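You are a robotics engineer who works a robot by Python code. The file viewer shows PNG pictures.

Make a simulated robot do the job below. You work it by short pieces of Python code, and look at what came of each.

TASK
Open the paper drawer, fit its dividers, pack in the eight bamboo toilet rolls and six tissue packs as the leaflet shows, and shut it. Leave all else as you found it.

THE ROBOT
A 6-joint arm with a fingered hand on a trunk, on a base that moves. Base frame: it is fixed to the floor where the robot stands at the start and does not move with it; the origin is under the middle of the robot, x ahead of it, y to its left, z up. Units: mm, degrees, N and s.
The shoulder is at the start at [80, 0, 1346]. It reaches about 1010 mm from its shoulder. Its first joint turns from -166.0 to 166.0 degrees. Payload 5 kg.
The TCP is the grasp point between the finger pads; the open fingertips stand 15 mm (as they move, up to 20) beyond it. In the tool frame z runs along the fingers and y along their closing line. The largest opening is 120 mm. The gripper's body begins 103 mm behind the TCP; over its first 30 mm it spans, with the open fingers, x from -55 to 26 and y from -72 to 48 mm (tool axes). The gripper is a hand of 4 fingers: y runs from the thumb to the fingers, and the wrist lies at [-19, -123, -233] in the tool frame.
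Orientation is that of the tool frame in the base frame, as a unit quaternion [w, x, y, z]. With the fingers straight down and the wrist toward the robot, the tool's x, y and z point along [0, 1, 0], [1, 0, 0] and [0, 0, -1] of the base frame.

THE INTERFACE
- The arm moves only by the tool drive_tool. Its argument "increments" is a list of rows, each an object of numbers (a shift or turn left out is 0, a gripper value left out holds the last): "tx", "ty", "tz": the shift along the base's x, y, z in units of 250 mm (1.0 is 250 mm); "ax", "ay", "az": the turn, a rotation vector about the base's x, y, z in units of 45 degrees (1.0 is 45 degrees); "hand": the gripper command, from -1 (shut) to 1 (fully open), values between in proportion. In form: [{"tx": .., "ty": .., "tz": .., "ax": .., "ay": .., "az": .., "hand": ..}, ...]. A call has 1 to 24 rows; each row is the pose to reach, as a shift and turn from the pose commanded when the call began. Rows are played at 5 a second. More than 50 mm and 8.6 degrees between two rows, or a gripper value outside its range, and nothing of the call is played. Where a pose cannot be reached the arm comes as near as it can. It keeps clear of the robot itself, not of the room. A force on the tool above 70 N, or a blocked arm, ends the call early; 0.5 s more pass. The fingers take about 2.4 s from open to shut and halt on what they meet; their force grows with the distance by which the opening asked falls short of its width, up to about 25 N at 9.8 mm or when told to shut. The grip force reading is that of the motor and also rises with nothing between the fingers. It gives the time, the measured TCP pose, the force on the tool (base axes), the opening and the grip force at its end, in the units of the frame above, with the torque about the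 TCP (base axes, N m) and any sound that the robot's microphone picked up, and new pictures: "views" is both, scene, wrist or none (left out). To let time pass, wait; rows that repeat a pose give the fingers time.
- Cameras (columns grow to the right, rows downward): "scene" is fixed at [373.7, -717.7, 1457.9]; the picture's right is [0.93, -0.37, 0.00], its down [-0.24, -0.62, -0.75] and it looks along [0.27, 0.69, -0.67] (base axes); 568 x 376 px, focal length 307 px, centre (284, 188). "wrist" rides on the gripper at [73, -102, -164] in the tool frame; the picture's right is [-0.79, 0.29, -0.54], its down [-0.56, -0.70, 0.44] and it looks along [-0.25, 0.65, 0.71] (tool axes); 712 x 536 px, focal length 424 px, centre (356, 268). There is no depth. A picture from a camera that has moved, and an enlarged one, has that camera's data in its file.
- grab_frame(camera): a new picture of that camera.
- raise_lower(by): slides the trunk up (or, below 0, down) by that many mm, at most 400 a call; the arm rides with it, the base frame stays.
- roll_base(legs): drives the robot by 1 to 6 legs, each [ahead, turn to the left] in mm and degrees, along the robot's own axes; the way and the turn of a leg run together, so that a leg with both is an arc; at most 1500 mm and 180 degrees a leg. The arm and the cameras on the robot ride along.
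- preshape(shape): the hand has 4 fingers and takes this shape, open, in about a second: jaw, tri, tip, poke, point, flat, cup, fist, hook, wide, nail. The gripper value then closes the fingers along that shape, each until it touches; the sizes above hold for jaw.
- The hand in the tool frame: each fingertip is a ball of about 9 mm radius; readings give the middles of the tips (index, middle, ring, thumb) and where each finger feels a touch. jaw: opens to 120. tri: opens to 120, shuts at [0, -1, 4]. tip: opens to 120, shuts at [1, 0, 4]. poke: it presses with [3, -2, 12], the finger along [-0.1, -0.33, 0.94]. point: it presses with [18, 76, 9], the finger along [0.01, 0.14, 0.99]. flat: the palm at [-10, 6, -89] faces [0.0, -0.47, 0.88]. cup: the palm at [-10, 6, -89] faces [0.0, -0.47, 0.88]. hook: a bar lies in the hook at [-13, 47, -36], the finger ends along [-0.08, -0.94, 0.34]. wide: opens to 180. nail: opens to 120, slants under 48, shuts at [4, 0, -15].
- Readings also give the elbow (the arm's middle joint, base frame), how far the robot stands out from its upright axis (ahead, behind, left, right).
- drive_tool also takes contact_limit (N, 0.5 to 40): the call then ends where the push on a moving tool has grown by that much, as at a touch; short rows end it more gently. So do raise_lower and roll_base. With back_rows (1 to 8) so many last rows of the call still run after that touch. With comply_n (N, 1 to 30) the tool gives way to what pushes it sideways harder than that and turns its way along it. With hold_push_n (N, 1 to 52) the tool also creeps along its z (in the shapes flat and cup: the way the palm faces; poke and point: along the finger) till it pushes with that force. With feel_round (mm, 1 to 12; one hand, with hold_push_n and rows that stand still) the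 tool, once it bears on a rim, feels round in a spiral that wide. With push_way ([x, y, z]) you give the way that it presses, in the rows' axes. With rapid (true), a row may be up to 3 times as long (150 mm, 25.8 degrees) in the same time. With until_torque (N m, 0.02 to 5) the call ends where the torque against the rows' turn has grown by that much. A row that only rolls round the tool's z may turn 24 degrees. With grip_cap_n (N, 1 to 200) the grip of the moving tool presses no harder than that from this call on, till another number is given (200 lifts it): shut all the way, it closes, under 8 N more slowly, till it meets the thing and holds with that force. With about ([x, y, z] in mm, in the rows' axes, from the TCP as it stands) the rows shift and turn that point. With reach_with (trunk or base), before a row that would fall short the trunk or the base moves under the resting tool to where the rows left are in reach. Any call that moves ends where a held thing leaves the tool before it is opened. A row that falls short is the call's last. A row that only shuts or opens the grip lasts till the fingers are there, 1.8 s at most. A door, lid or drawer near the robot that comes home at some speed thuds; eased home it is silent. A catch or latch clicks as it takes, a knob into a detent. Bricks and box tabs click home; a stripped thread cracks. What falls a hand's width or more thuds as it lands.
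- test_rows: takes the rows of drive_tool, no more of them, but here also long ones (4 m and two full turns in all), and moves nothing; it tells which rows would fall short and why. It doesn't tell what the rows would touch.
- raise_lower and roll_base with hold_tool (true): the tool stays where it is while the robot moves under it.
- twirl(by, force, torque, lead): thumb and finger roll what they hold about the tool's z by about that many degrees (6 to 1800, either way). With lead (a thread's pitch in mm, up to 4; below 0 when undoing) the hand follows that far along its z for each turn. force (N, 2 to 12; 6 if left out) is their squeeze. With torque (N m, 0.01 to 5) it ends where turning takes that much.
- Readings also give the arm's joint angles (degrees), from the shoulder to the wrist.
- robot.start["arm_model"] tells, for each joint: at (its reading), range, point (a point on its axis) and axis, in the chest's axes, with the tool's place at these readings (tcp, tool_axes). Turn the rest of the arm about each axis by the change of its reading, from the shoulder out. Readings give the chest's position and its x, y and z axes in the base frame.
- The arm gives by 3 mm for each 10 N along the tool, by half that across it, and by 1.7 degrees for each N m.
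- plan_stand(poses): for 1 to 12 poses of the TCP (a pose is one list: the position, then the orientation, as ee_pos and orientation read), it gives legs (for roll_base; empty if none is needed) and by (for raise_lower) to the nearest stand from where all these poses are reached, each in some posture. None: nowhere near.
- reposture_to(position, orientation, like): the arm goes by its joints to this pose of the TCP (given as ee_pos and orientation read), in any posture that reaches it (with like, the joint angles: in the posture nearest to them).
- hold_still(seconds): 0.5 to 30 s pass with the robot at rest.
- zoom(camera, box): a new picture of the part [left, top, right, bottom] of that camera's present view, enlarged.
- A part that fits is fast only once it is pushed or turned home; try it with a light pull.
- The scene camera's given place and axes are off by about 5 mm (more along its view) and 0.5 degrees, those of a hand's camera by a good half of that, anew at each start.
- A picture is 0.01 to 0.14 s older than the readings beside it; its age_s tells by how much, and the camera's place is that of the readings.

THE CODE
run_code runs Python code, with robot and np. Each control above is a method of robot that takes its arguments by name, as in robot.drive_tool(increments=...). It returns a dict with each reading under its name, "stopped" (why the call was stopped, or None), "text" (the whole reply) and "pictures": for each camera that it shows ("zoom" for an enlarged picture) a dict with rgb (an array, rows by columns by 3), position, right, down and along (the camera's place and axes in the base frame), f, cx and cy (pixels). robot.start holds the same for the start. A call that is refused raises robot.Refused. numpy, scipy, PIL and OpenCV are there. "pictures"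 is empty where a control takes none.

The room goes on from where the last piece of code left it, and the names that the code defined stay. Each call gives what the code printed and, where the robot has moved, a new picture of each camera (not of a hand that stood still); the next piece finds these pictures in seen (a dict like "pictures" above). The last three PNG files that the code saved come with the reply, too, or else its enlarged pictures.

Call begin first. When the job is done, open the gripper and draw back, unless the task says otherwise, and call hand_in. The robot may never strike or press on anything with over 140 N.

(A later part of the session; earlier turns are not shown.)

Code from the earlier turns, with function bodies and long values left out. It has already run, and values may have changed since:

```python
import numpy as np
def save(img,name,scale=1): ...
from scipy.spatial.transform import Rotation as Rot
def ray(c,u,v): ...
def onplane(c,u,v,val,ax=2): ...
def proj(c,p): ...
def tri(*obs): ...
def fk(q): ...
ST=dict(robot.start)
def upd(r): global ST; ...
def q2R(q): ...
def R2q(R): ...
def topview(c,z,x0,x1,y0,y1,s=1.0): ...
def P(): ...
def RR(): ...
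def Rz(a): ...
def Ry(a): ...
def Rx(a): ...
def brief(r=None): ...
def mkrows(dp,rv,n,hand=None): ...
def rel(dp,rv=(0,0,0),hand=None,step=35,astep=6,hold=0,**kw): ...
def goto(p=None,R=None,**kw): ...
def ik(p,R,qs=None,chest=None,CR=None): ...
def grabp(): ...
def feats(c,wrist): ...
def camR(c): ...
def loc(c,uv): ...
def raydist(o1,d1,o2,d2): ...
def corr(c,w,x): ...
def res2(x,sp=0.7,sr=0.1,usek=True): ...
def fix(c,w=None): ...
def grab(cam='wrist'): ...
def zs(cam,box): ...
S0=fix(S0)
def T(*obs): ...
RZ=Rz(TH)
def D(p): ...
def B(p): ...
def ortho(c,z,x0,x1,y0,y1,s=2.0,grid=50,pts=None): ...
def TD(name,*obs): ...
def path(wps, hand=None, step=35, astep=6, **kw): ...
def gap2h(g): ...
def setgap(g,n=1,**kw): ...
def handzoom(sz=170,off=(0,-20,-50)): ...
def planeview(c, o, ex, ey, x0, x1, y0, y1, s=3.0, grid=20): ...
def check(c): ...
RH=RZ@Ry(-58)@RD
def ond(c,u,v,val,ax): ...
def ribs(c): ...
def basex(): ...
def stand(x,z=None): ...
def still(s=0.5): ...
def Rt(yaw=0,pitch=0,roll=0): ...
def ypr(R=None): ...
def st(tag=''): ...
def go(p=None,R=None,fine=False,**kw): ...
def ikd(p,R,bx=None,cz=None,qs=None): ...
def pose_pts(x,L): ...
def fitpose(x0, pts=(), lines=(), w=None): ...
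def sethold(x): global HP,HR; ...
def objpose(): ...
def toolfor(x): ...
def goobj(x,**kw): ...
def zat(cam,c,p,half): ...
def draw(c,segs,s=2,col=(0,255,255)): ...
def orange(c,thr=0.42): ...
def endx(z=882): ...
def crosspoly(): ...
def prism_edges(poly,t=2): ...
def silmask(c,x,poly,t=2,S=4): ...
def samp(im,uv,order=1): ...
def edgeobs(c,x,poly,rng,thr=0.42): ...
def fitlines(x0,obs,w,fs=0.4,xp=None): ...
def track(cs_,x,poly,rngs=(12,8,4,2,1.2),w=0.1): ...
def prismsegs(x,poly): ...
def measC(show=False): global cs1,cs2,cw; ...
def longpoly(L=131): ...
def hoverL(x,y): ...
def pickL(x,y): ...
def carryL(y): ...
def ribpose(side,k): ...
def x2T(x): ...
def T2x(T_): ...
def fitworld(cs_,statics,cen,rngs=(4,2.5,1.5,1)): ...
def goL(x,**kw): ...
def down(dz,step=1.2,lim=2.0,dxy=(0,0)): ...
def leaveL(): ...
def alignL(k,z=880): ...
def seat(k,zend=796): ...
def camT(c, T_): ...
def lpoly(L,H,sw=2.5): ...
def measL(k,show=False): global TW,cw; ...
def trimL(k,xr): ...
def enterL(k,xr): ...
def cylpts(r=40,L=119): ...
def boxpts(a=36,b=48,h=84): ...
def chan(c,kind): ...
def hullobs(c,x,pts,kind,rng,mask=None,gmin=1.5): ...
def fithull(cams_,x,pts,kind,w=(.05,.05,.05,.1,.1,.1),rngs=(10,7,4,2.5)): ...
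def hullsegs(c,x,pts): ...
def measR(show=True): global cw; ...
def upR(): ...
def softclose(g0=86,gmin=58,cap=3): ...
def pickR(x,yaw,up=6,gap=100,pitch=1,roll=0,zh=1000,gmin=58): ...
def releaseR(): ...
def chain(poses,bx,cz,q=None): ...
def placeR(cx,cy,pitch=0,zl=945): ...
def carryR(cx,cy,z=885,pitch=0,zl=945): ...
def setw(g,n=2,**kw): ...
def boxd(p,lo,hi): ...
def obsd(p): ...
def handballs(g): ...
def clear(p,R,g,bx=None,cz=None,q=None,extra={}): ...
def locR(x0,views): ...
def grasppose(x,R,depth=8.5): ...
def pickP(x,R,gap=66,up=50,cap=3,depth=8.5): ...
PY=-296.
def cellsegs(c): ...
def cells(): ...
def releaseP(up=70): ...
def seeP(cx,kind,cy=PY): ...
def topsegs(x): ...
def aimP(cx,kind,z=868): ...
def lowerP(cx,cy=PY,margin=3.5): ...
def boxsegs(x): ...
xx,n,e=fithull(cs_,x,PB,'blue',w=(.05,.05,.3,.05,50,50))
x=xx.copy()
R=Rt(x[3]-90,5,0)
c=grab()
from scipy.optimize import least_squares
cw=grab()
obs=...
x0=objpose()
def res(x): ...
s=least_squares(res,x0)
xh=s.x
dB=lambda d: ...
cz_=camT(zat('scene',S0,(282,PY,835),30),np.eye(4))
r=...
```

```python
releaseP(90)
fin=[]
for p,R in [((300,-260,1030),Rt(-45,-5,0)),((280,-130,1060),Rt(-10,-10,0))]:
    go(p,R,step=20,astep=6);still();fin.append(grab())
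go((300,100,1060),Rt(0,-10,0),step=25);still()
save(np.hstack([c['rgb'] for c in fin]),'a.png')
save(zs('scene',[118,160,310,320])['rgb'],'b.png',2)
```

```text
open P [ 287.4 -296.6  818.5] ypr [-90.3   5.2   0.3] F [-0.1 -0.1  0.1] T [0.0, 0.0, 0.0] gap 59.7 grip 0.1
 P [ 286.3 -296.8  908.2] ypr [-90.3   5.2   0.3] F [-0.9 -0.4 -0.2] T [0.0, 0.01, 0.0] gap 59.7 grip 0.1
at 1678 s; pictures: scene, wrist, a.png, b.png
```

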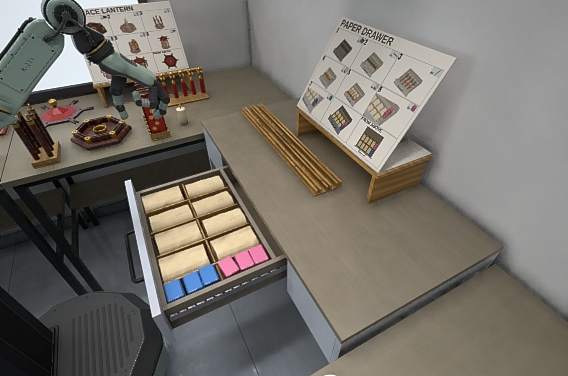

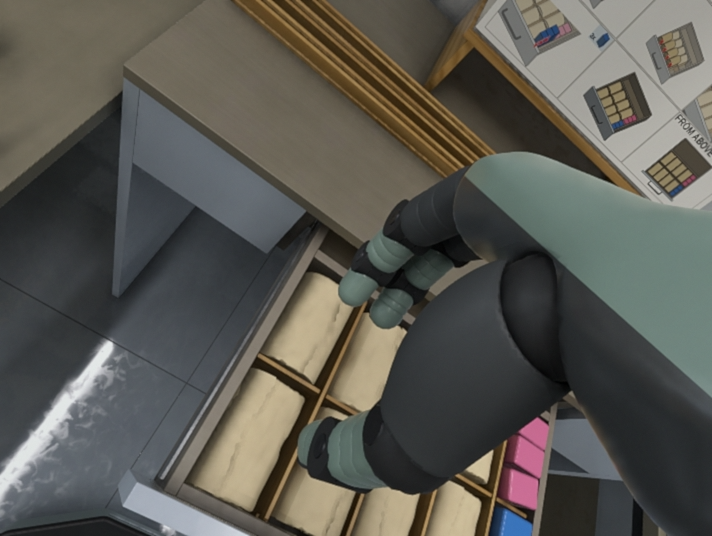

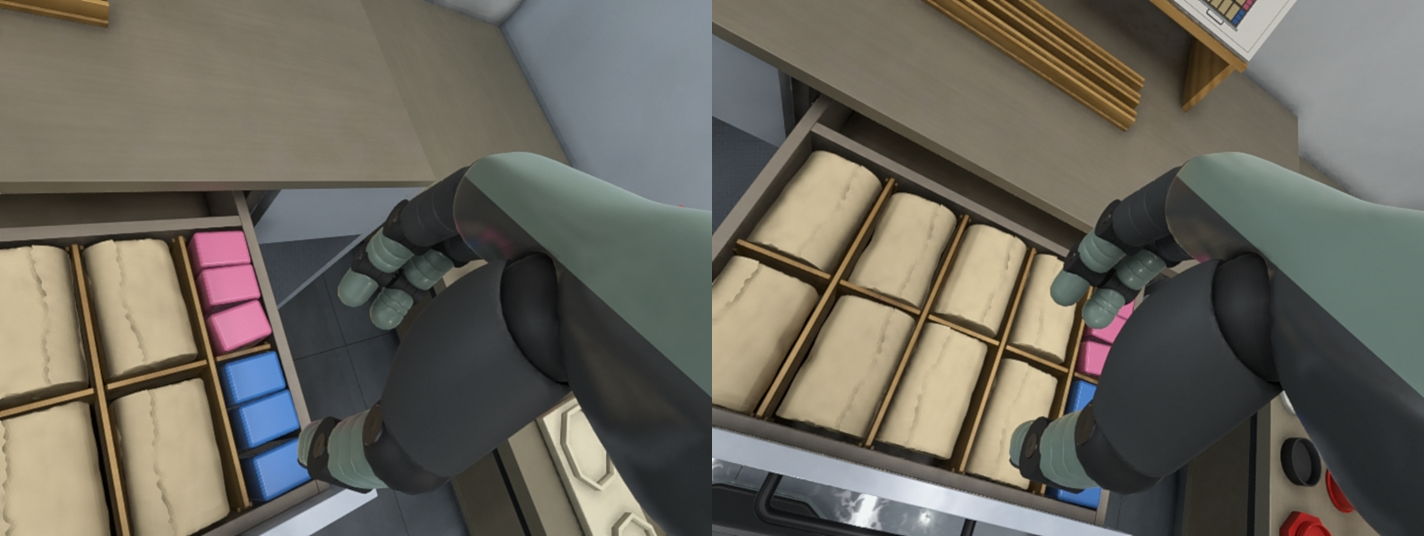

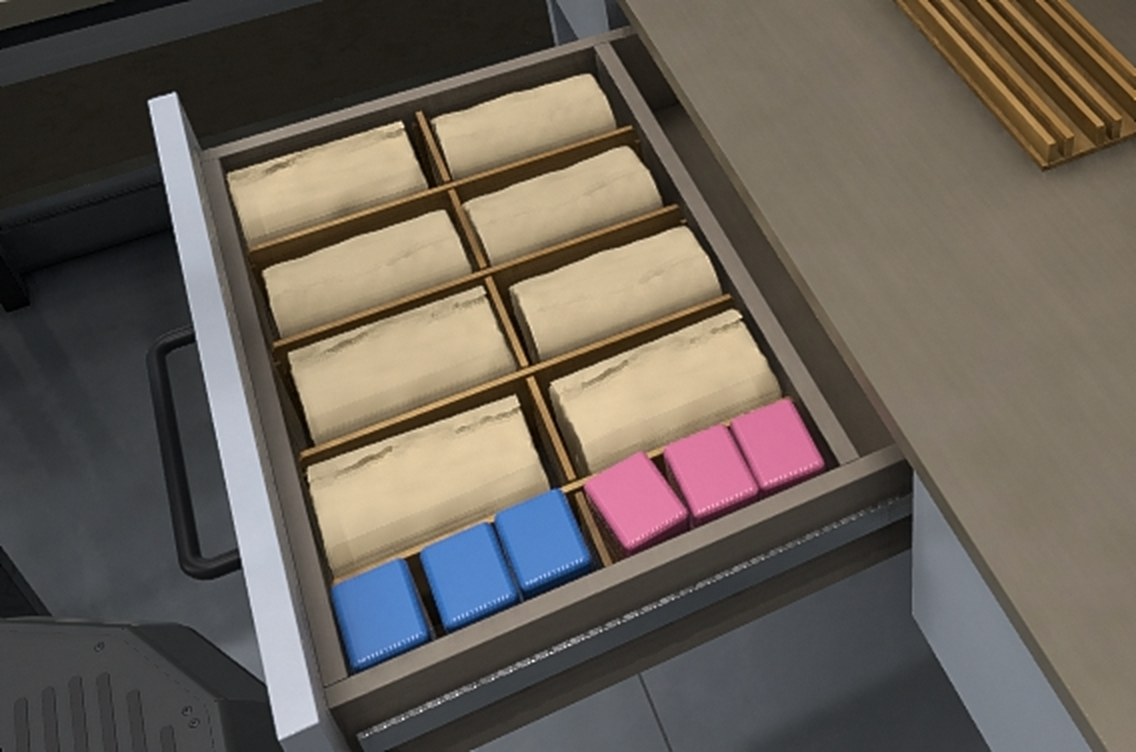

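```python
im1=ortho(fin[0],810,200,500,-340,-240,3.5,20)
cz_=camT(zat('scene',S0,(350,PY,810),45),np.eye(4))
im2=ortho(cz_,810,200,500,-340,-240,3.5,20)
print(im1.shape)
save(np.hstack([im1,im2]) if im1.shape[0]>im1.shape[1] else np.vstack([im1,im2]),'a.png')
```

```text
(1050, 350, 3)
at 1678 s; pictures: a.png
```

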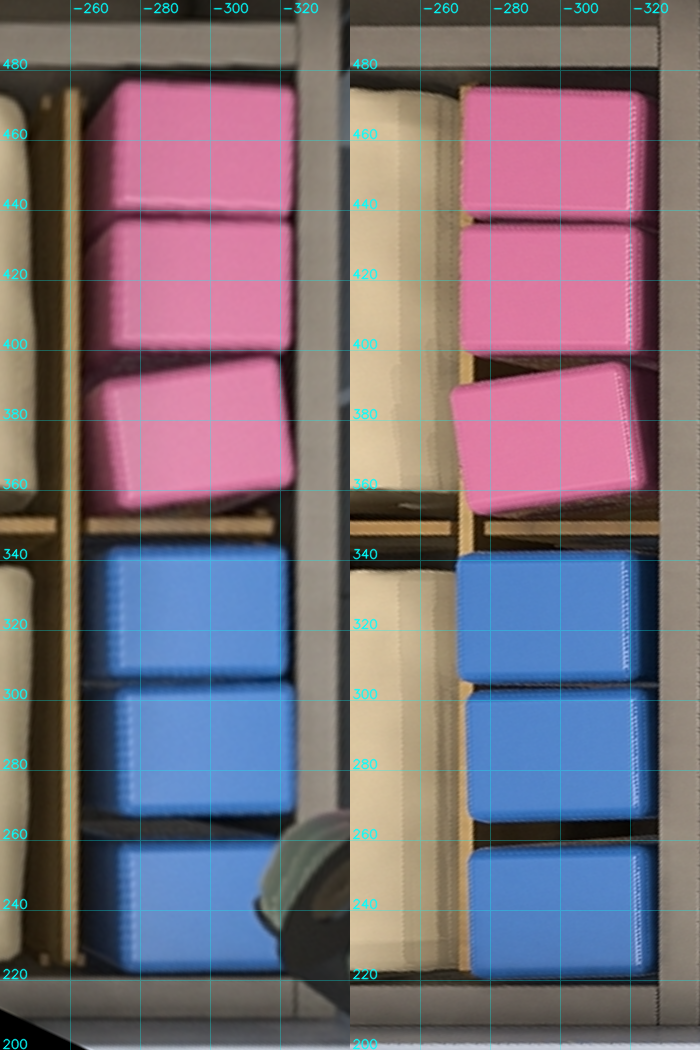

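```python
Rq=Rt(-80.5,2,0)
go((330,-150,1020),Rt(-45,0,0),step=25,astep=7)
go((376,-296,900),Rq,step=20,astep=6,hand=gap2h(20));setgap(20,4);print(ST['fingertips'])
go((376,-296,836),Rq,step=8,fine=True);st()
r=rel((0,0,-16),step=1.5,contact_limit=1.5);still();st();print([l for l in ST['text'].split('\n') if 'touch' in l])
save(zat('scene',S0,(376,PY,815),24)['rgb'],'b.png',1.5)
```

```text
[[11.4, 19.0, 5.1], [-11.1, 19.4, 4.6], [-33.8, -8.0, -64.9], [0.0, -21.4, 3.6]]
 P [ 377.  -295.8  834.9] ypr [-80.6   2.    0.1] F [ 0.3 -0.1  0.4] T [-0.01, -0.03, 0.01] gap 19.8 grip 0.1
 P [ 376.3 -296.1  825.9] ypr [-80.6   2.    0.1] F [-0.   0.3  0.2] T [0.01, -0.02, 0.02] gap 19.2 grip 0.1
['touch: [-, -, -, [4.1, -23.9, 15.5]]']
at 1690 s; pictures: scene, wrist, b.png
```

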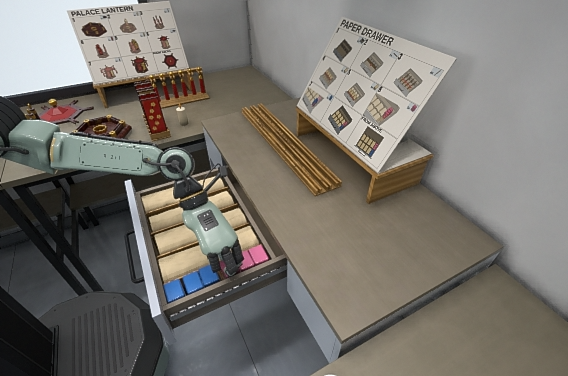

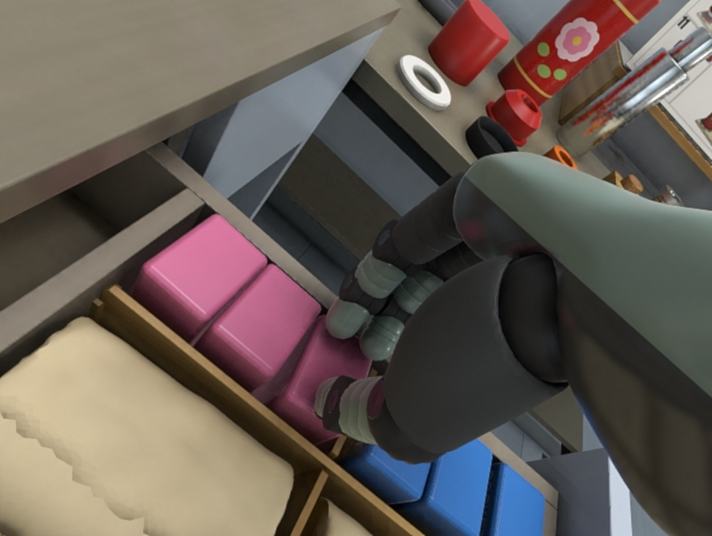

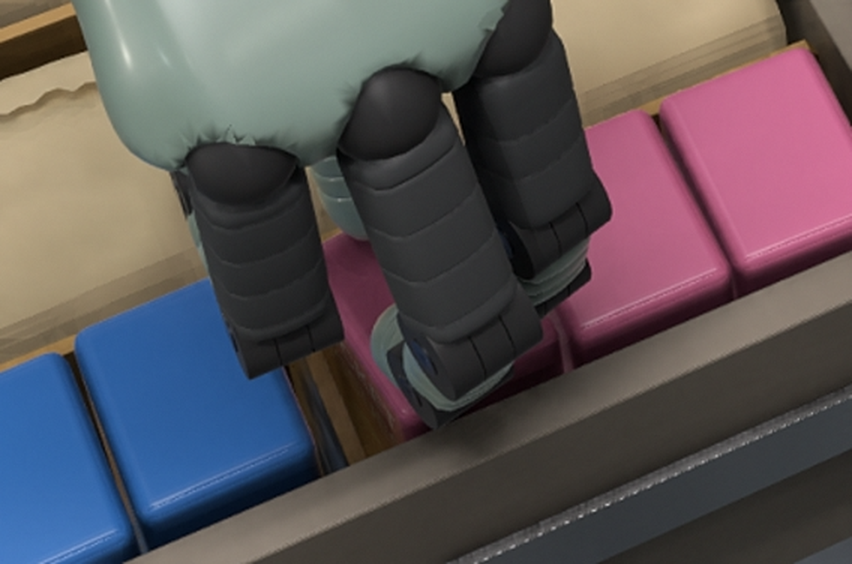

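```python
rel((0,0,0),rv=RR()[:,0]*0+np.array(RZ@np.array([1.0,0,0]))*1.5,hold=1);st()
r=upd(robot.drive_tool(increments=[{}]*8,hold_push_n=4));st();print([l for l in ST['text'].split('\n') if 'touch' in l])
```

```text
P [ 374.8 -294.7  826.6] ypr [-80.7   0.8   0.2] F [0.  0.2 0.3] T [0.02, -0.01, -0.01] gap 19.8 grip 0.1
 P [ 375.9 -295.8  827.1] ypr [-80.6   0.9   0.3] F [-0.5  0.8  3.5] T [0.1, 0.01, 0.0] gap 19.3 grip 0.0
['touch: [-, -, -, [3.5, -24.1, 14.6]]']
at 1693 s; pictures: scene, wrist
```

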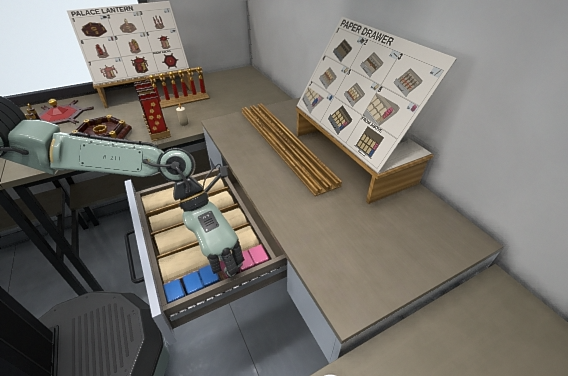

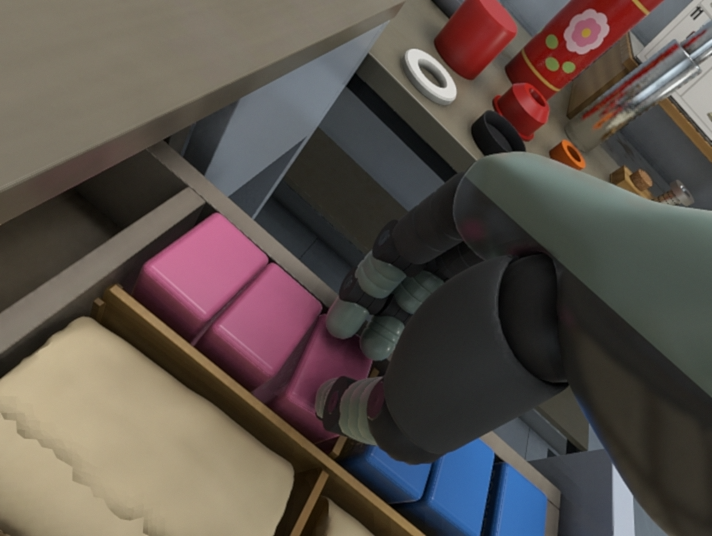

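```python
tl=lambda:[l for l in ST['text'].split('\n') if l.startswith('touch')]
for i in range(4):
    rel((0,0,0),rv=RZ@np.array([1.0,0,0]),hold=3,hold_push_n=4);st();print(tl())
    t=tl()
    if t and not t[0].startswith('touch: [-, -'): break
```

```text
P [ 376.1 -295.6  824.5] ypr [-80.5  -0.2   0.3] F [-0.5  0.5  3.4] T [0.08, 0.01, 0.03] gap 19.2 grip 0.1
['touch: [[10.0, 19.7, 15.0], -, -, [4.5, -23.2, 14.9]]']
at 1694 s; pictures: scene, wrist
```

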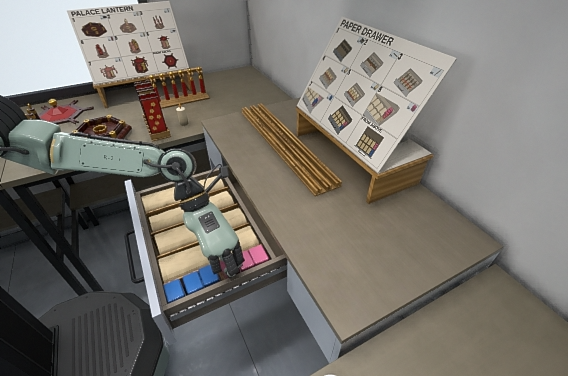

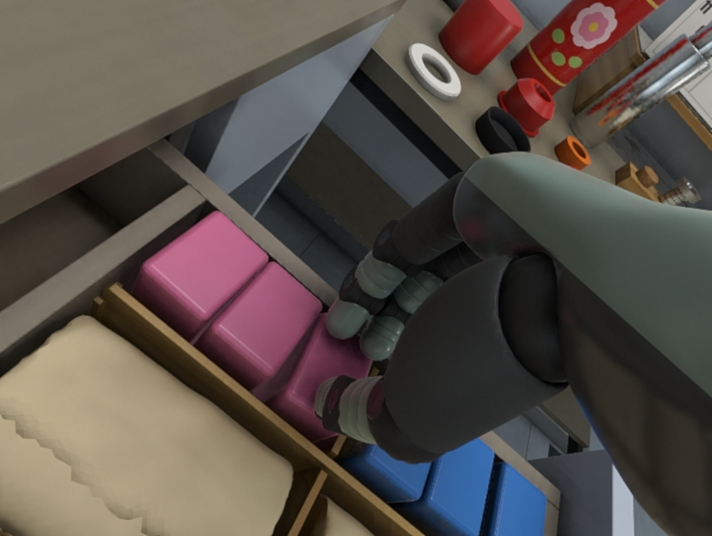

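```python
rel((0,0,0),rv=RZ@np.array([0.8,0,0]),hold=3,hold_push_n=4);st();print(tl())
rel((0,0,0),rv=(0,0,-10),astep=1,hold=2,hold_push_n=4);st();print(tl())
rel((0,0,10),step=2);rel((0,0,90),step=12);go((330,-200,1020),Rt(-60,0,0),step=20);still()
cz_=camT(zat('scene',S0,(350,PY,810),45),np.eye(4))
save(np.hstack([ortho(grab(),810,200,500,-340,-240,3.5,20),ortho(cz_,810,200,500,-340,-240,3.5,20)]),'a.png')
```

```text
P [ 376.3 -295.7  824.3] ypr [-80.6  -1.    0.4] F [-0.4 -0.4  3.5] T [-0.0, -0.02, 0.02] gap 20.3 grip 0.1
['touch: [[9.1, 20.4, 14.9], [-17.6, 15.7, 14.5], -, [3.9, -25.6, 15.9]]']
 P [ 376.4 -295.2  824.6] ypr [-90.1  -0.8   0.6] F [-0.1  0.2  4.5] T [-0.07, -0.03, 0.04] gap 19.7 grip 0.1
['touch: [[7.6, 20.1, 15.2], -, -, -]']
at 1703 s; pictures: scene, wrist, a.png
```

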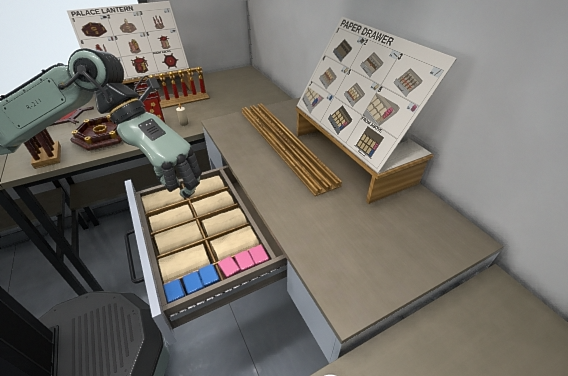

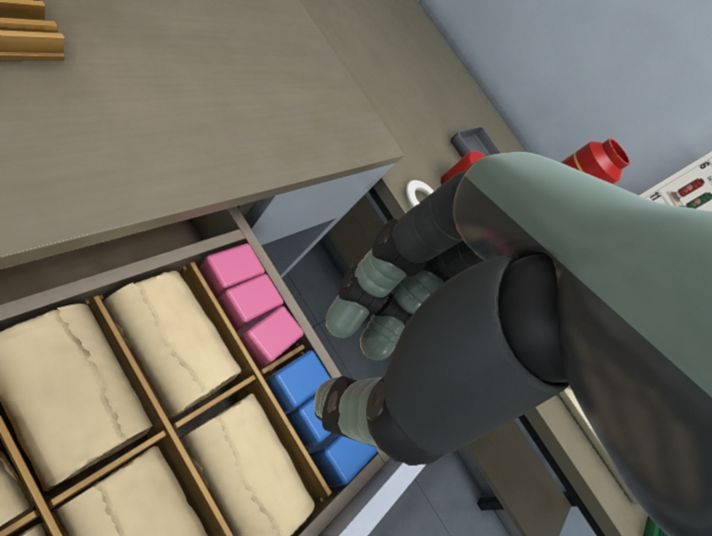

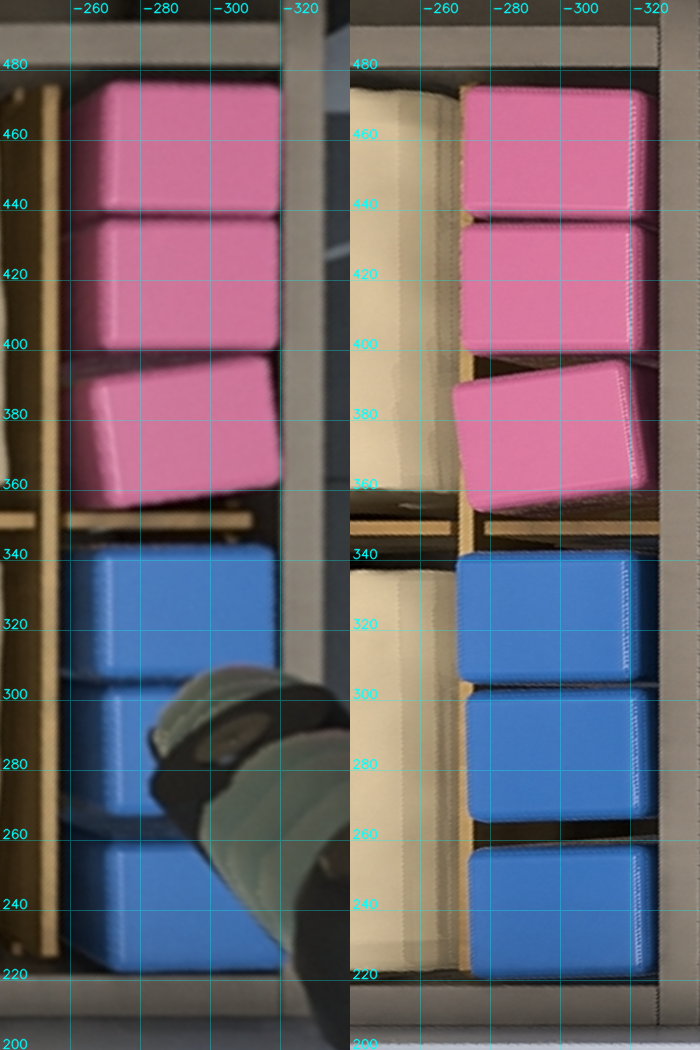

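```python
Rq=Rt(-80.5,7,0)
go((376,-296,880),Rq,step=20,astep=6,hand=gap2h(62));setgap(62,4)
go((376,-296.5,834),Rq,step=8,fine=True);st()
r=rel((0,0,-20),step=1.5,contact_limit=1.3);still();st();print(tl())
rel((0,0,0.6),hold=1);still();st()
softclose(56,36,3);print(tl())
save(zat('scene',S0,(376,PY,815),24)['rgb'],'b.png',1.5)
```

```text
P [ 375.5 -296.   833.5] ypr [-80.3   6.7   0.1] F [-0.2  0.1  0.3] T [-0.02, -0.01, -0.01] gap 59.9 grip 0.1
 P [ 374.8 -294.9  817.3] ypr [-80.5   7.    0.2] F [ 1.1 -0.2  1.8] T [-0.07, 0.03, 0.0] gap 61.6 grip 0.0
['touch: [-, [-10.2, 38.3, 15.7], -, -]']
 P [ 375.9 -296.2  815.9] ypr [-80.6   7.    0.1] F [-0.1 -0.2  1. ] T [-0.05, -0.01, -0.01] gap 61.6 grip 0.1
closed at cmd 44 P [ 376.3 -296.4  816.1] ypr [-80.6   7.1   0.2] F [ 0.5 -0.3  2.6] T [-0.08, 0.01, 0.0] gap 46.9 grip 2.8
    [32.4, 32.3, -6.8, -34.0]
['touch: [[12.0, 28.1, 11.0], [-12.1, 27.0, 11.0], -, [-0.6, -25.4, 4.0]]']
at 1721 s; pictures: scene, wrist, b.png
```

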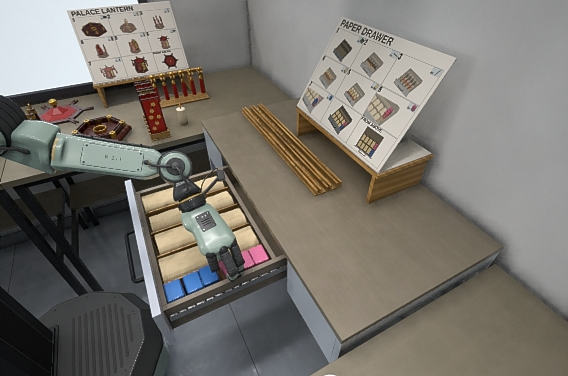

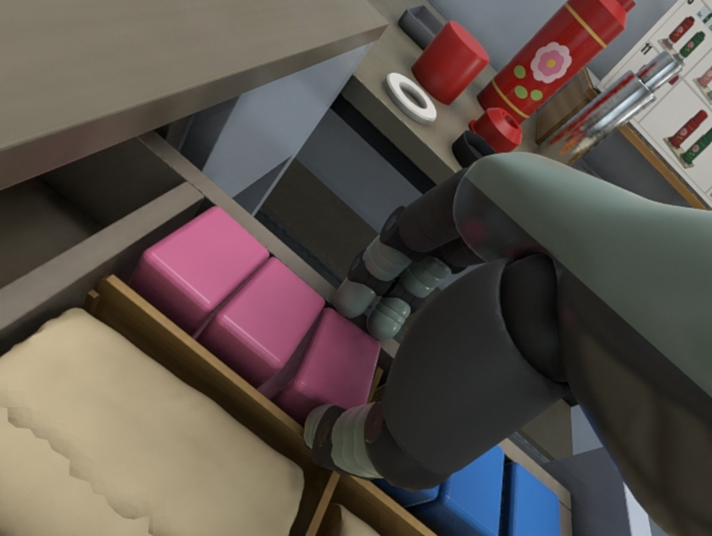

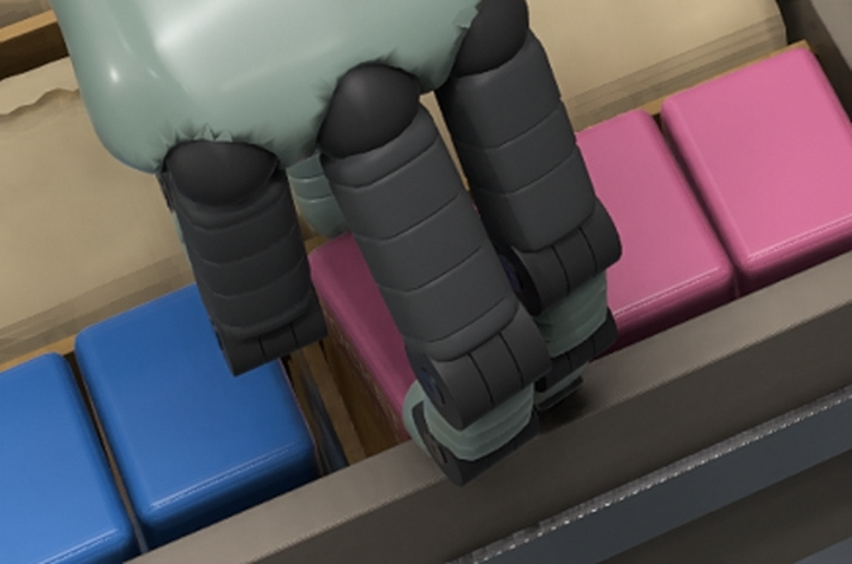

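```python
rel((0,0,1.0),hold=1);st();print(tl())
rel((0,0,0),rv=(0,0,-10),astep=1,hold=2);st();print(tl())
setgap(54,2);setgap(60,3);st()
rel((0,0,12),step=3);rel((0,0,90),step=12);go((330,-200,1020),Rt(-60,0,0),step=20);still()
cz_=camT(zat('scene',S0,(350,PY,810),45),np.eye(4))
save(np.hstack([ortho(grab(),810,200,500,-340,-240,3.5,20),ortho(cz_,810,200,500,-340,-240,3.5,20)]),'a.png')
```

```text
P [ 376.7 -296.5  816.4] ypr [-80.6   7.1   0.2] F [0.2 0.8 2.1] T [-0.03, -0.03, -0.04] gap 46.8 grip 2.9
['touch: [[10.1, 27.0, 9.9], [-10.4, 25.4, 10.7], -, [0.9, -26.4, 4.2]]']
 P [ 374.1 -295.   817.4] ypr [-90.3   7.4   0.3] F [ 0.8 -0.1  3.2] T [-0.08, -0.0, 0.0] gap 45.3 grip 3.3
['touch: [[10.9, 26.7, 11.6], [-11.5, 27.1, 11.6], -, [-0.1, -24.5, 5.3]]']
 P [ 375.5 -296.9  815.6] ypr [-90.4   7.2   0.2] F [-0.3  0.2  0.1] T [-0.0, -0.03, -0.01] gap 58.6 grip 0.0
at 1732 s; pictures: scene, wrist, a.png
```

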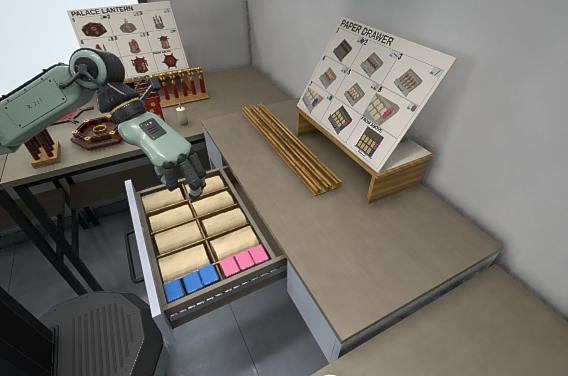

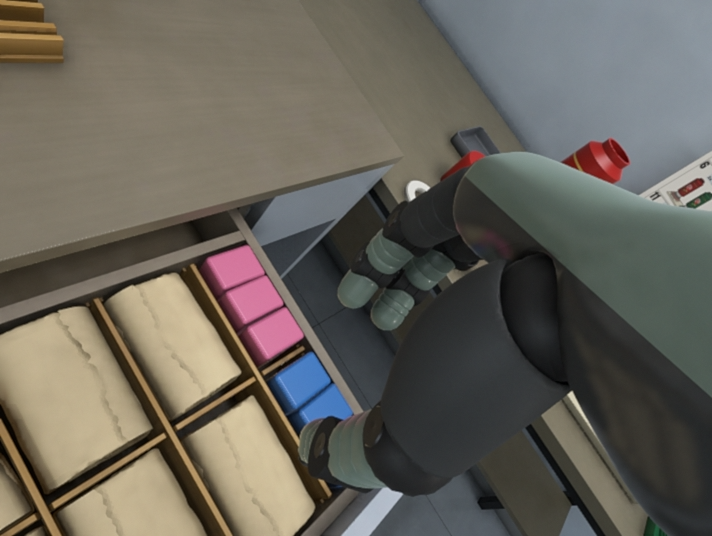

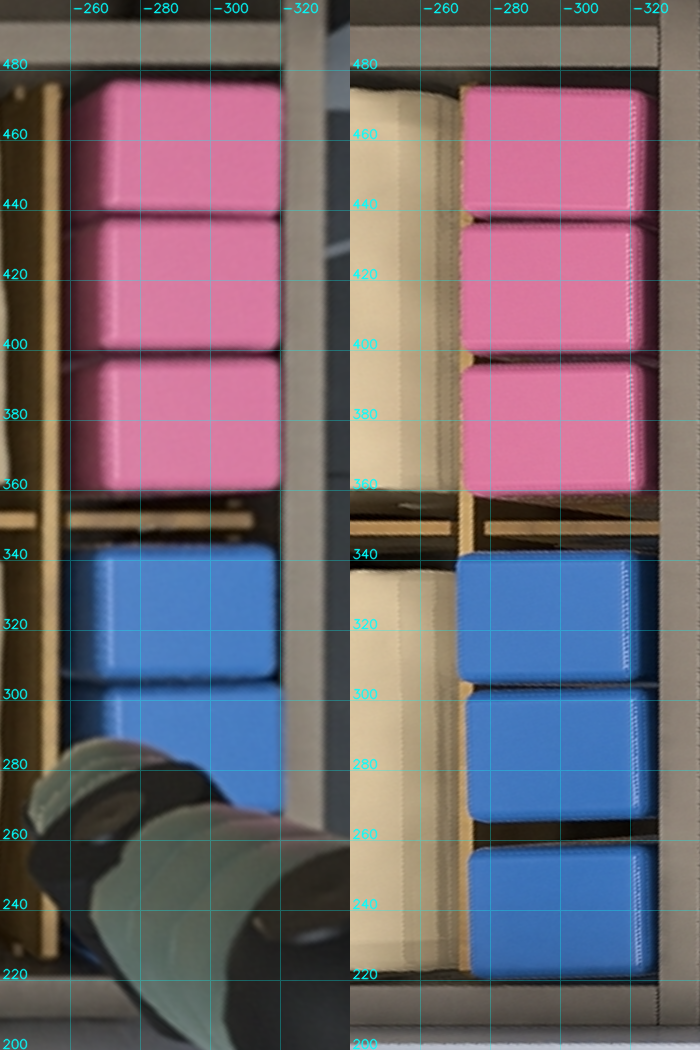

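```python
go((400,-130,1080),Rt(-10,15,0),step=25,astep=7)
stand(-450)
upd(robot.preshape(shape='jaw'));setgap(42,3,grip_cap_n=12)
upd(robot.raise_lower(by=float(1400-ST['chest position'][2]),hold_tool=True));st();print(basex(),D(ST['chest position']),ST['chest axes'][0],ST['joint angles'])
print(ypr(RH),RZ.T@RH)
for pt in [(150,-107,1050),(115,-107,900),(115,-107,798),(158,-107,771.5),(300,-107,771.5)]:
    for cz in (1400,1362):
        q,e,el,_=ikd(pt,RH,None,cz,[25,0,0,70,-40,40,35]);print(pt,cz,q,e,el)
```

```text
P [ 140.5 -130.4 1080.3] ypr [-9.8 15.2 -0.1] F [ 0.6  0.  -0.3] T [0.04, 0.01, -0.02] gap 42.2 grip 0.0
-451.1295599243923 [-449.7    1.7 1402.8] [0.9945, 0.1049, -0.0002] [20.0, 12.7, 0.0, 133.0, 8.1, -94.0, -5.9]
[-0. 58.  0.] [[ 0.   0.5  0.8]
 [ 1.  -0.  -0. ]
 [ 0.   0.8 -0.5]]
(150, -107, 1050) 1400 [  26.3  -12.     0.   121.2 -115.5   29.4  121.2] 0.0 [-411.4   22.2  993.7]
(150, -107, 1050) 1362 [  26.3  -10.4    0.   126.4 -125.3   32.9  132.6] 0.0 [-401.3   17.1  954.6]
(115, -107, 900) 1400 [ 29.8 -16.2   0.   99.4 -69.1  32.1  68.6] 0.0 [-436.2   39.7  998.3]
(115, -107, 900) 1362 [ 29.8 -17.2   0.  106.6 -79.   30.4  80.2] 0.0 [-441.9   43.   961.6]
(115, -107, 798) 1400 [ 29.8 -10.7   0.   76.3 -48.8  41.4  43.4] 0.0 [-402.2   20.1  992.8]
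(115, -107, 798) 1362 [ 29.8 -13.3   0.   85.7 -55.3  37.2  51.9] 0.0 [-418.4   29.4  956.9]
(158, -107, 771.5) 1400 [ 25.7  -3.    0.   63.6 -40.   42.4  34.2] 0.0 [-354.3   -6.   991.4]
(158, -107, 771.5) 1362 [ 25.7  -6.4   0.   74.6 -46.2  36.8  42.3] 0.0 [-375.9    4.4  953.1]
(300, -107, 771.5) 1400 [ 17.4  22.3   0.   28.  -23.9  47.5  18.2] 0.0 [-188.4  -55.5 1037.9]
(300, -107, 771.5) 1362 [ 17.4  14.6   0.   48.7 -30.6  35.9  27.2] 0.0 [-236.   -40.6  977.8]
at 1742 s; pictures: scene, wrist
```

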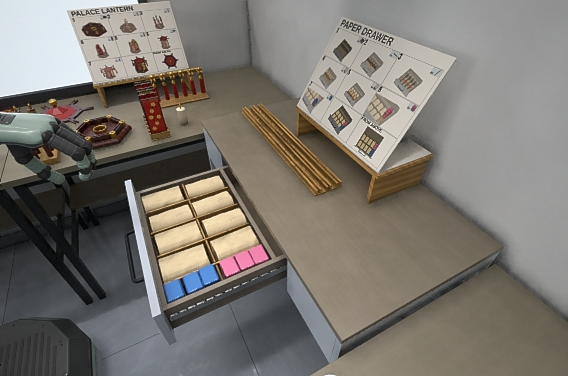

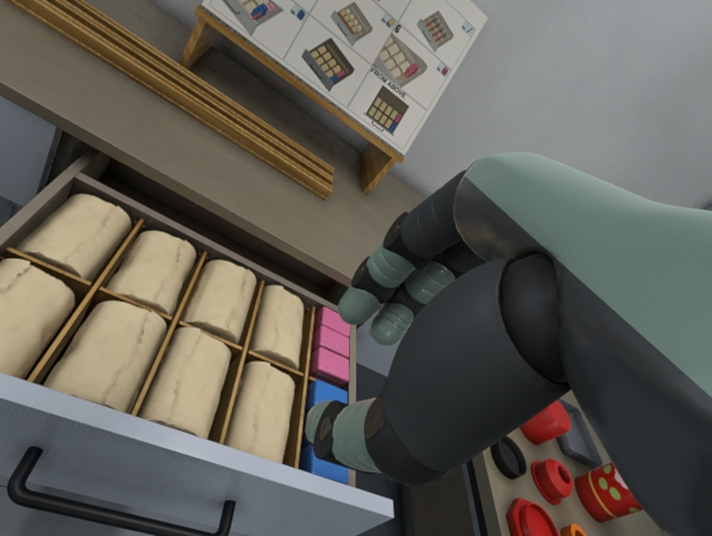

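```python
def trows(W):
    rows=[]
    for p,R in W:
        d=(B(np.array(p,float))-P())/250;rv=Rot.from_matrix(R@RR().T).as_rotvec(degrees=True)/45
        rows.append(dict(zip(('tx','ty','tz','ax','ay','az'),map(float,np.r_[d,rv]))))
    return robot.test_rows(increments=rows)['text']
W=[((130,-107,1000),Rt(0,40,0)),((115,-107,900),RH),((115,-107,798),RH),((158,-107,771.5),RH),((310,-107,771.5),RH)]
print(trows(W))
q=ST['joint angles']
for p,R in W: q,e,el,_=ikd(p,R,None,None,q);print(p,q,e)
c=grab()
for z in (772,): print(z,[ond(c,uv,z) if False else None for uv in [(20,495)]])
HB=[(B(np.array([157,-200,772.])),B(np.array([157,-30,772.])))]
save(draw(c,HB,1.4),'a.png')
```

```text
every row is in reach
fingertips at the last pose, as now bent (base frame): [[339.0, -64.0, 794.0], [341.0, -86.0, 794.0], [340.0, -107.0, 798.0], [305.0, -75.0, 743.0]]
(130, -107, 1000) [ 26.5 -11.    0.  125.2  37.8 -45.3 -35. ] 0.0
(115, -107, 900) [  29.9  -16.1    0.    98.8  111.6  -32.3 -112.2] 0.0
(115, -107, 798) [  29.9  -10.4    0.    75.5  131.7  -41.8 -137.2] 0.0
(158, -107, 771.5) [  25.7   -2.7    0.    62.7  140.5  -42.9 -146.4] 0.0
(310, -107, 771.5) [  17.    30.1    0.    11.9  159.2  -55.  -166.2] 0.4
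772 [None]
at 1742 s; pictures: scene, wrist, a.png
```

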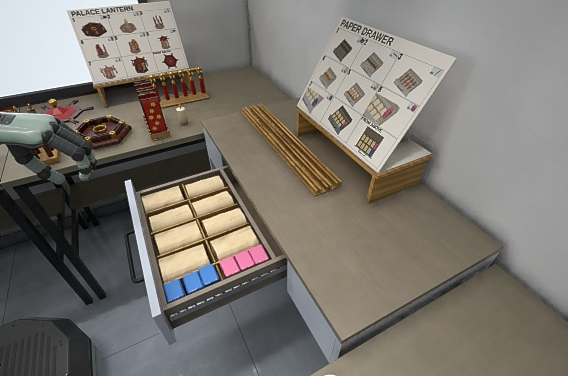

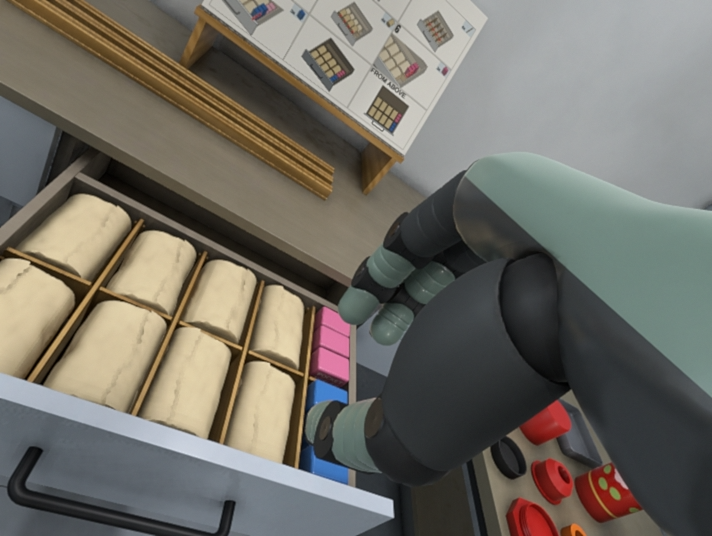

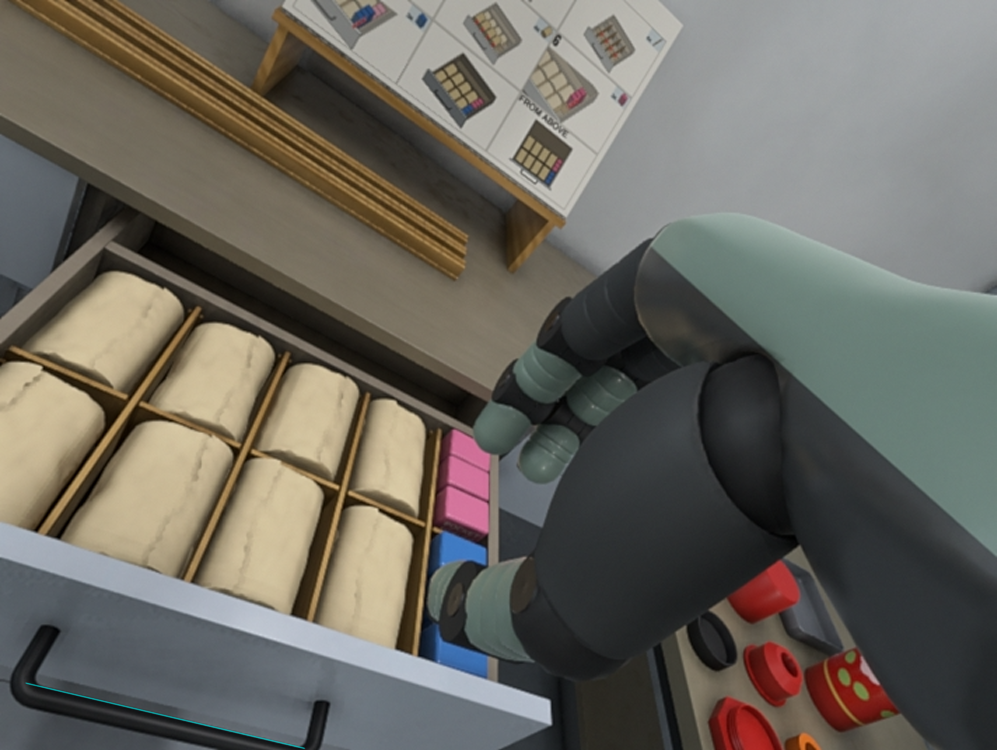

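```python
upd(robot.raise_lower(by=float(1358-ST['chest position'][2]),hold_tool=True))
go((125,-107,1000),Rt(0,40,0),step=20,astep=5);go((105,-107,900),RH,step=12,astep=3)
go((107,-107,803),RH,step=15,fine=True);st();print(ST['joint angles'],ST['chest position'])
c=grab();save(draw(c,HB,1.4),'a.png')
cz_=camT(zat('scene',S0,(150,-110,790),40),np.eye(4));save(draw(cz_,HB,1.6),'b.png')
```

```text
!! P [ 114.3 -108.2  947.9] ypr [-0.1 49.5  0.2] F [ 0.6 -0.4 -1. ] T [0.01, 0.02, 0.0] gap 42.2 grip 0.1 | out of reach, approached as far as the arm can: row 6 (row 6: the arm would meet the robot's body; short by 14.0 mm and 2.0 degrees)
Traceback (most recent call last):
  File "code174", line 2, in <module>
    go((125,-107,1000),Rt(0,40,0),step=20,astep=5);go((105,-107,900),RH,step=12,astep=3)
                                                   ~~^^^^^^^^^^^^^^^^^^^^^^^^^^^^^^^^^^^
  File "code34", line 24, in go
    if 'contact_limit' not in kw: raise RuntimeError('move ended early')
                                  ^^^^^^^^^^^^^^^^^^^^^^^^^^^^^^^^^^^^^^
RuntimeError: move ended early
at 1746 s; pictures: scene, wrist
```

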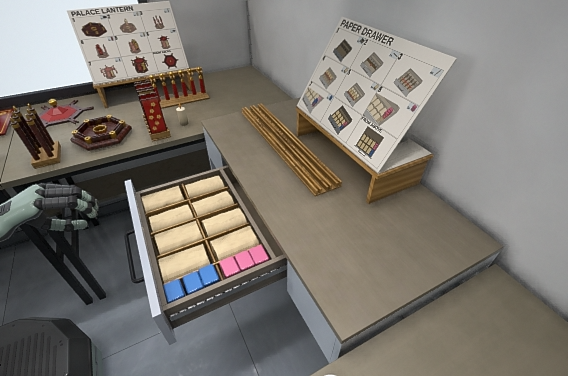

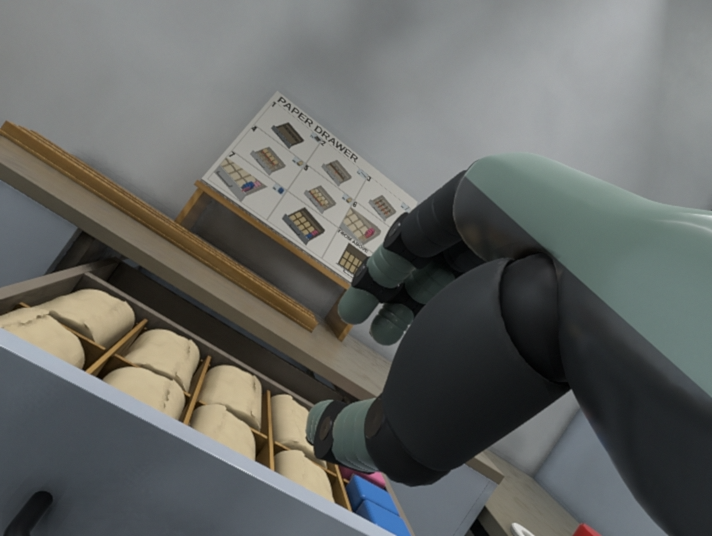

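```python
upd(robot.raise_lower(by=float(1403-ST['chest position'][2]),hold_tool=True));st()
print(trows([((120,-107,880),Rt(0,53,0)),((118,-107,797),RH)]))
go((120,-107,880),Rt(0,53,0),step=12,astep=3)
go((118,-107,797),RH,step=12,fine=True);st();print(ST['joint angles'],ST['chest position'])
c=grab();save(draw(c,HB,1.4),'a.png')
cz_=camT(zat('scene',S0,(150,-110,790),40),np.eye(4));save(draw(cz_,HB,1.6),'b.png')
```

```text
P [ 114.1 -108.2  947.5] ypr [ 0.  49.4  0.2] F [ 0.1  0.5 -1.3] T [-0.01, -0.01, -0.01] gap 42.2 grip 0.0 | out of reach, approached as far as the arm can: row 1
would fall short: row 1, 2 (row 1: the arm would meet the robot's body; short by 67.0 mm and 4.0 degrees; another posture of the arm reaches the last pose; with reach_with the robot looks for a place from which the rows are in reach)
fingertips at the last pose, as now bent (base frame): [[148.0, -84.0, 820.0], [150.0, -105.0, 820.0], [149.0, -127.0, 824.0], [115.0, -95.0, 769.0]]
!! P [ 114.1 -108.2  947.5] ypr [ 0.2 49.4  0.2] F [-0.4  0.  -0.8] T [0.0, 0.0, 0.02] gap 42.2 grip 0.1 | out of reach, approached as far as the arm can: row 1 (row 1: the arm would meet the robot's body; short by 11.0 mm and 1.0 degrees)
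Traceback (most recent call last):
  File "code175", line 3, in <module>
    go((120,-107,880),Rt(0,53,0),step=12,astep=3)
    ~~^^^^^^^^^^^^^^^^^^^^^^^^^^^^^^^^^^^^^^^^^^^
  File "code34", line 24, in go
    if 'contact_limit' not in kw: raise RuntimeError('move ended early')
                                  ^^^^^^^^^^^^^^^^^^^^^^^^^^^^^^^^^^^^^^
RuntimeError: move ended early
at 1747 s; pictures: scene, wrist
```

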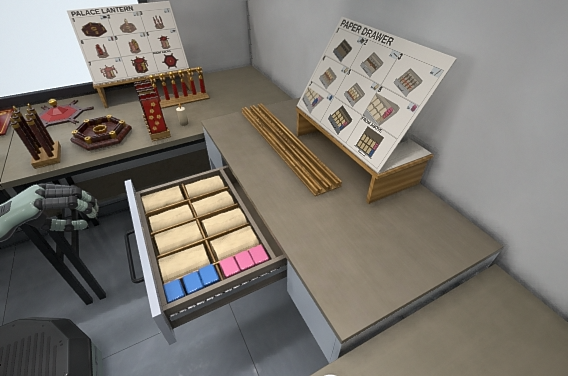

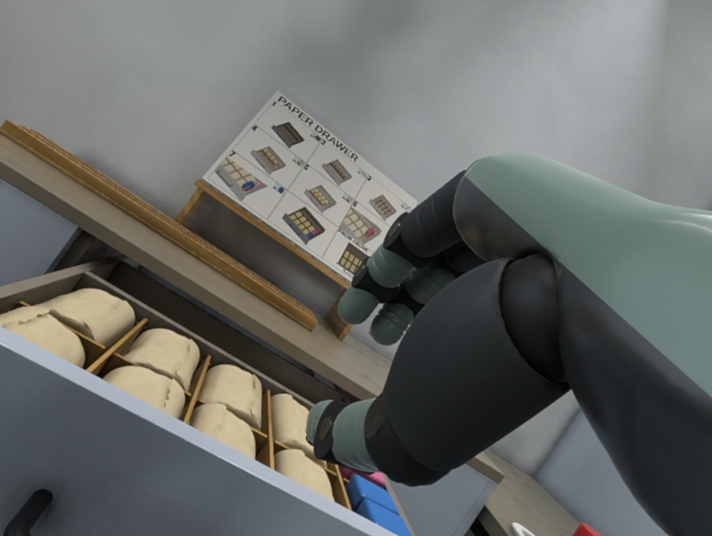

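```python
print(ST['joint angles'],D(ST['elbow']),D(ST['chest position']),[l for l in ST['text'].split('\n') if l.startswith('stands')])
print(trows([((175,-108,965),Rt(0,45,0))]))
go((175,-108,965),Rt(0,45,0),step=12,astep=3);st()
upd(robot.raise_lower(by=float(1385-ST['chest position'][2]),hold_tool=True));st()
upd(robot.roll_base(legs=[[-45,0]]));st();print(basex(),ST['joint angles'],ST['chest position'])
print(trows([((120,-107,880),Rt(0,53,0)),((116,-107,798),RH),((158,-107,771.5),RH),((250,-107,771.5),RH)]))
```

```text
[29.6, -16.3, 0.0, 121.5, 59.8, -35.0, -56.6] [-440.1   37.7  954.6] [-448.9    2.  1357.2] ['stands out: [603.0, 296.0, 338.0, 338.0]']
every row is in reach
fingertips at the last pose, as now bent (base frame): [[209.0, -78.0, 983.0], [211.0, -100.0, 983.0], [211.0, -121.0, 987.0], [165.0, -91.0, 941.0]]
 P [ 174.4 -107.6  965.2] ypr [ 0.  45.2 -0.4] F [-0.3  1.1 -1.2] T [-0.01, 0.03, -0.02] gap 42.2 grip 0.0
 P [ 174.5 -108.1  965.3] ypr [-0.1 45.3 -0.2] F [ 0.3 -0.5 -0.2] T [-0.02, -0.04, 0.03] gap 42.2 grip 0.2
 P [ 131.5 -108.8  964.8] ypr [ 0.1 44.9 -0.3] F [ 0.6 -1.1 -0.5] T [-0.01, 0.01, -0.03] gap 42.2 grip 0.0
-494.154785847173 [23.6, -7.8, 0.0, 115.5, 44.0, -34.5, -42.2] [-490.2, -51.4, 1384.2]
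every row is in reach
fingertips at the last pose, as now bent (base frame): [[277.0, -70.0, 795.0], [279.0, -91.0, 795.0], [278.0, -113.0, 799.0], [244.0, -81.0, 744.0]]
at 1751 s; pictures: scene, wrist
```

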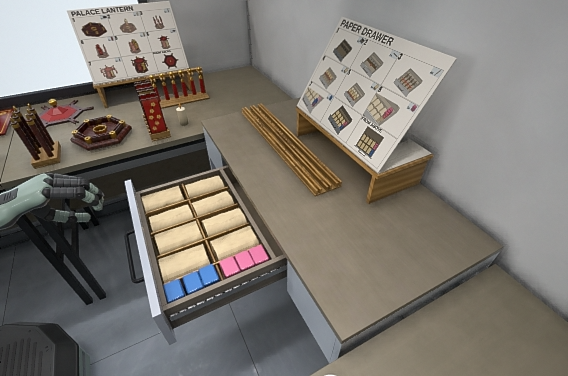

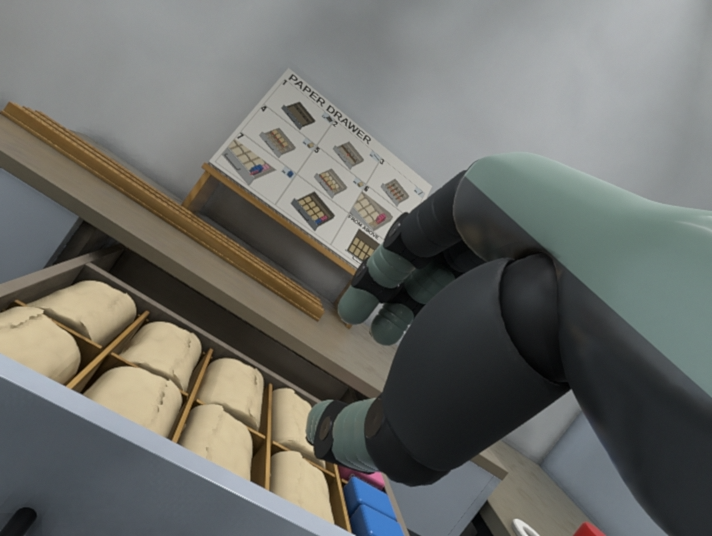

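```python
go((118,-107,880),Rt(0,53,0),step=12,astep=3)
go((114,-107,799),RH,step=12,fine=True);st();print(ST['joint angles'],ST['chest position'])
c=grab();save(draw(c,HB,1.4),'a.png')
cz_=camT(zat('scene',S0,(150,-110,790),40),np.eye(4));save(draw(cz_,HB,1.6),'b.png')
```

```text
P [ 114.5 -108.   798.7] ypr [-0.1 58.1  0.2] F [-0.1 -0.2  0.1] T [0.0, 0.01, 0.0] gap 42.2 grip 0.1
[26.0, -6.4, 0.0, 75.3, 132.7, -36.8, -136.4] [-490.8, -50.9, 1385.9]
at 1757 s; pictures: scene, wrist, a.png, b.png
```

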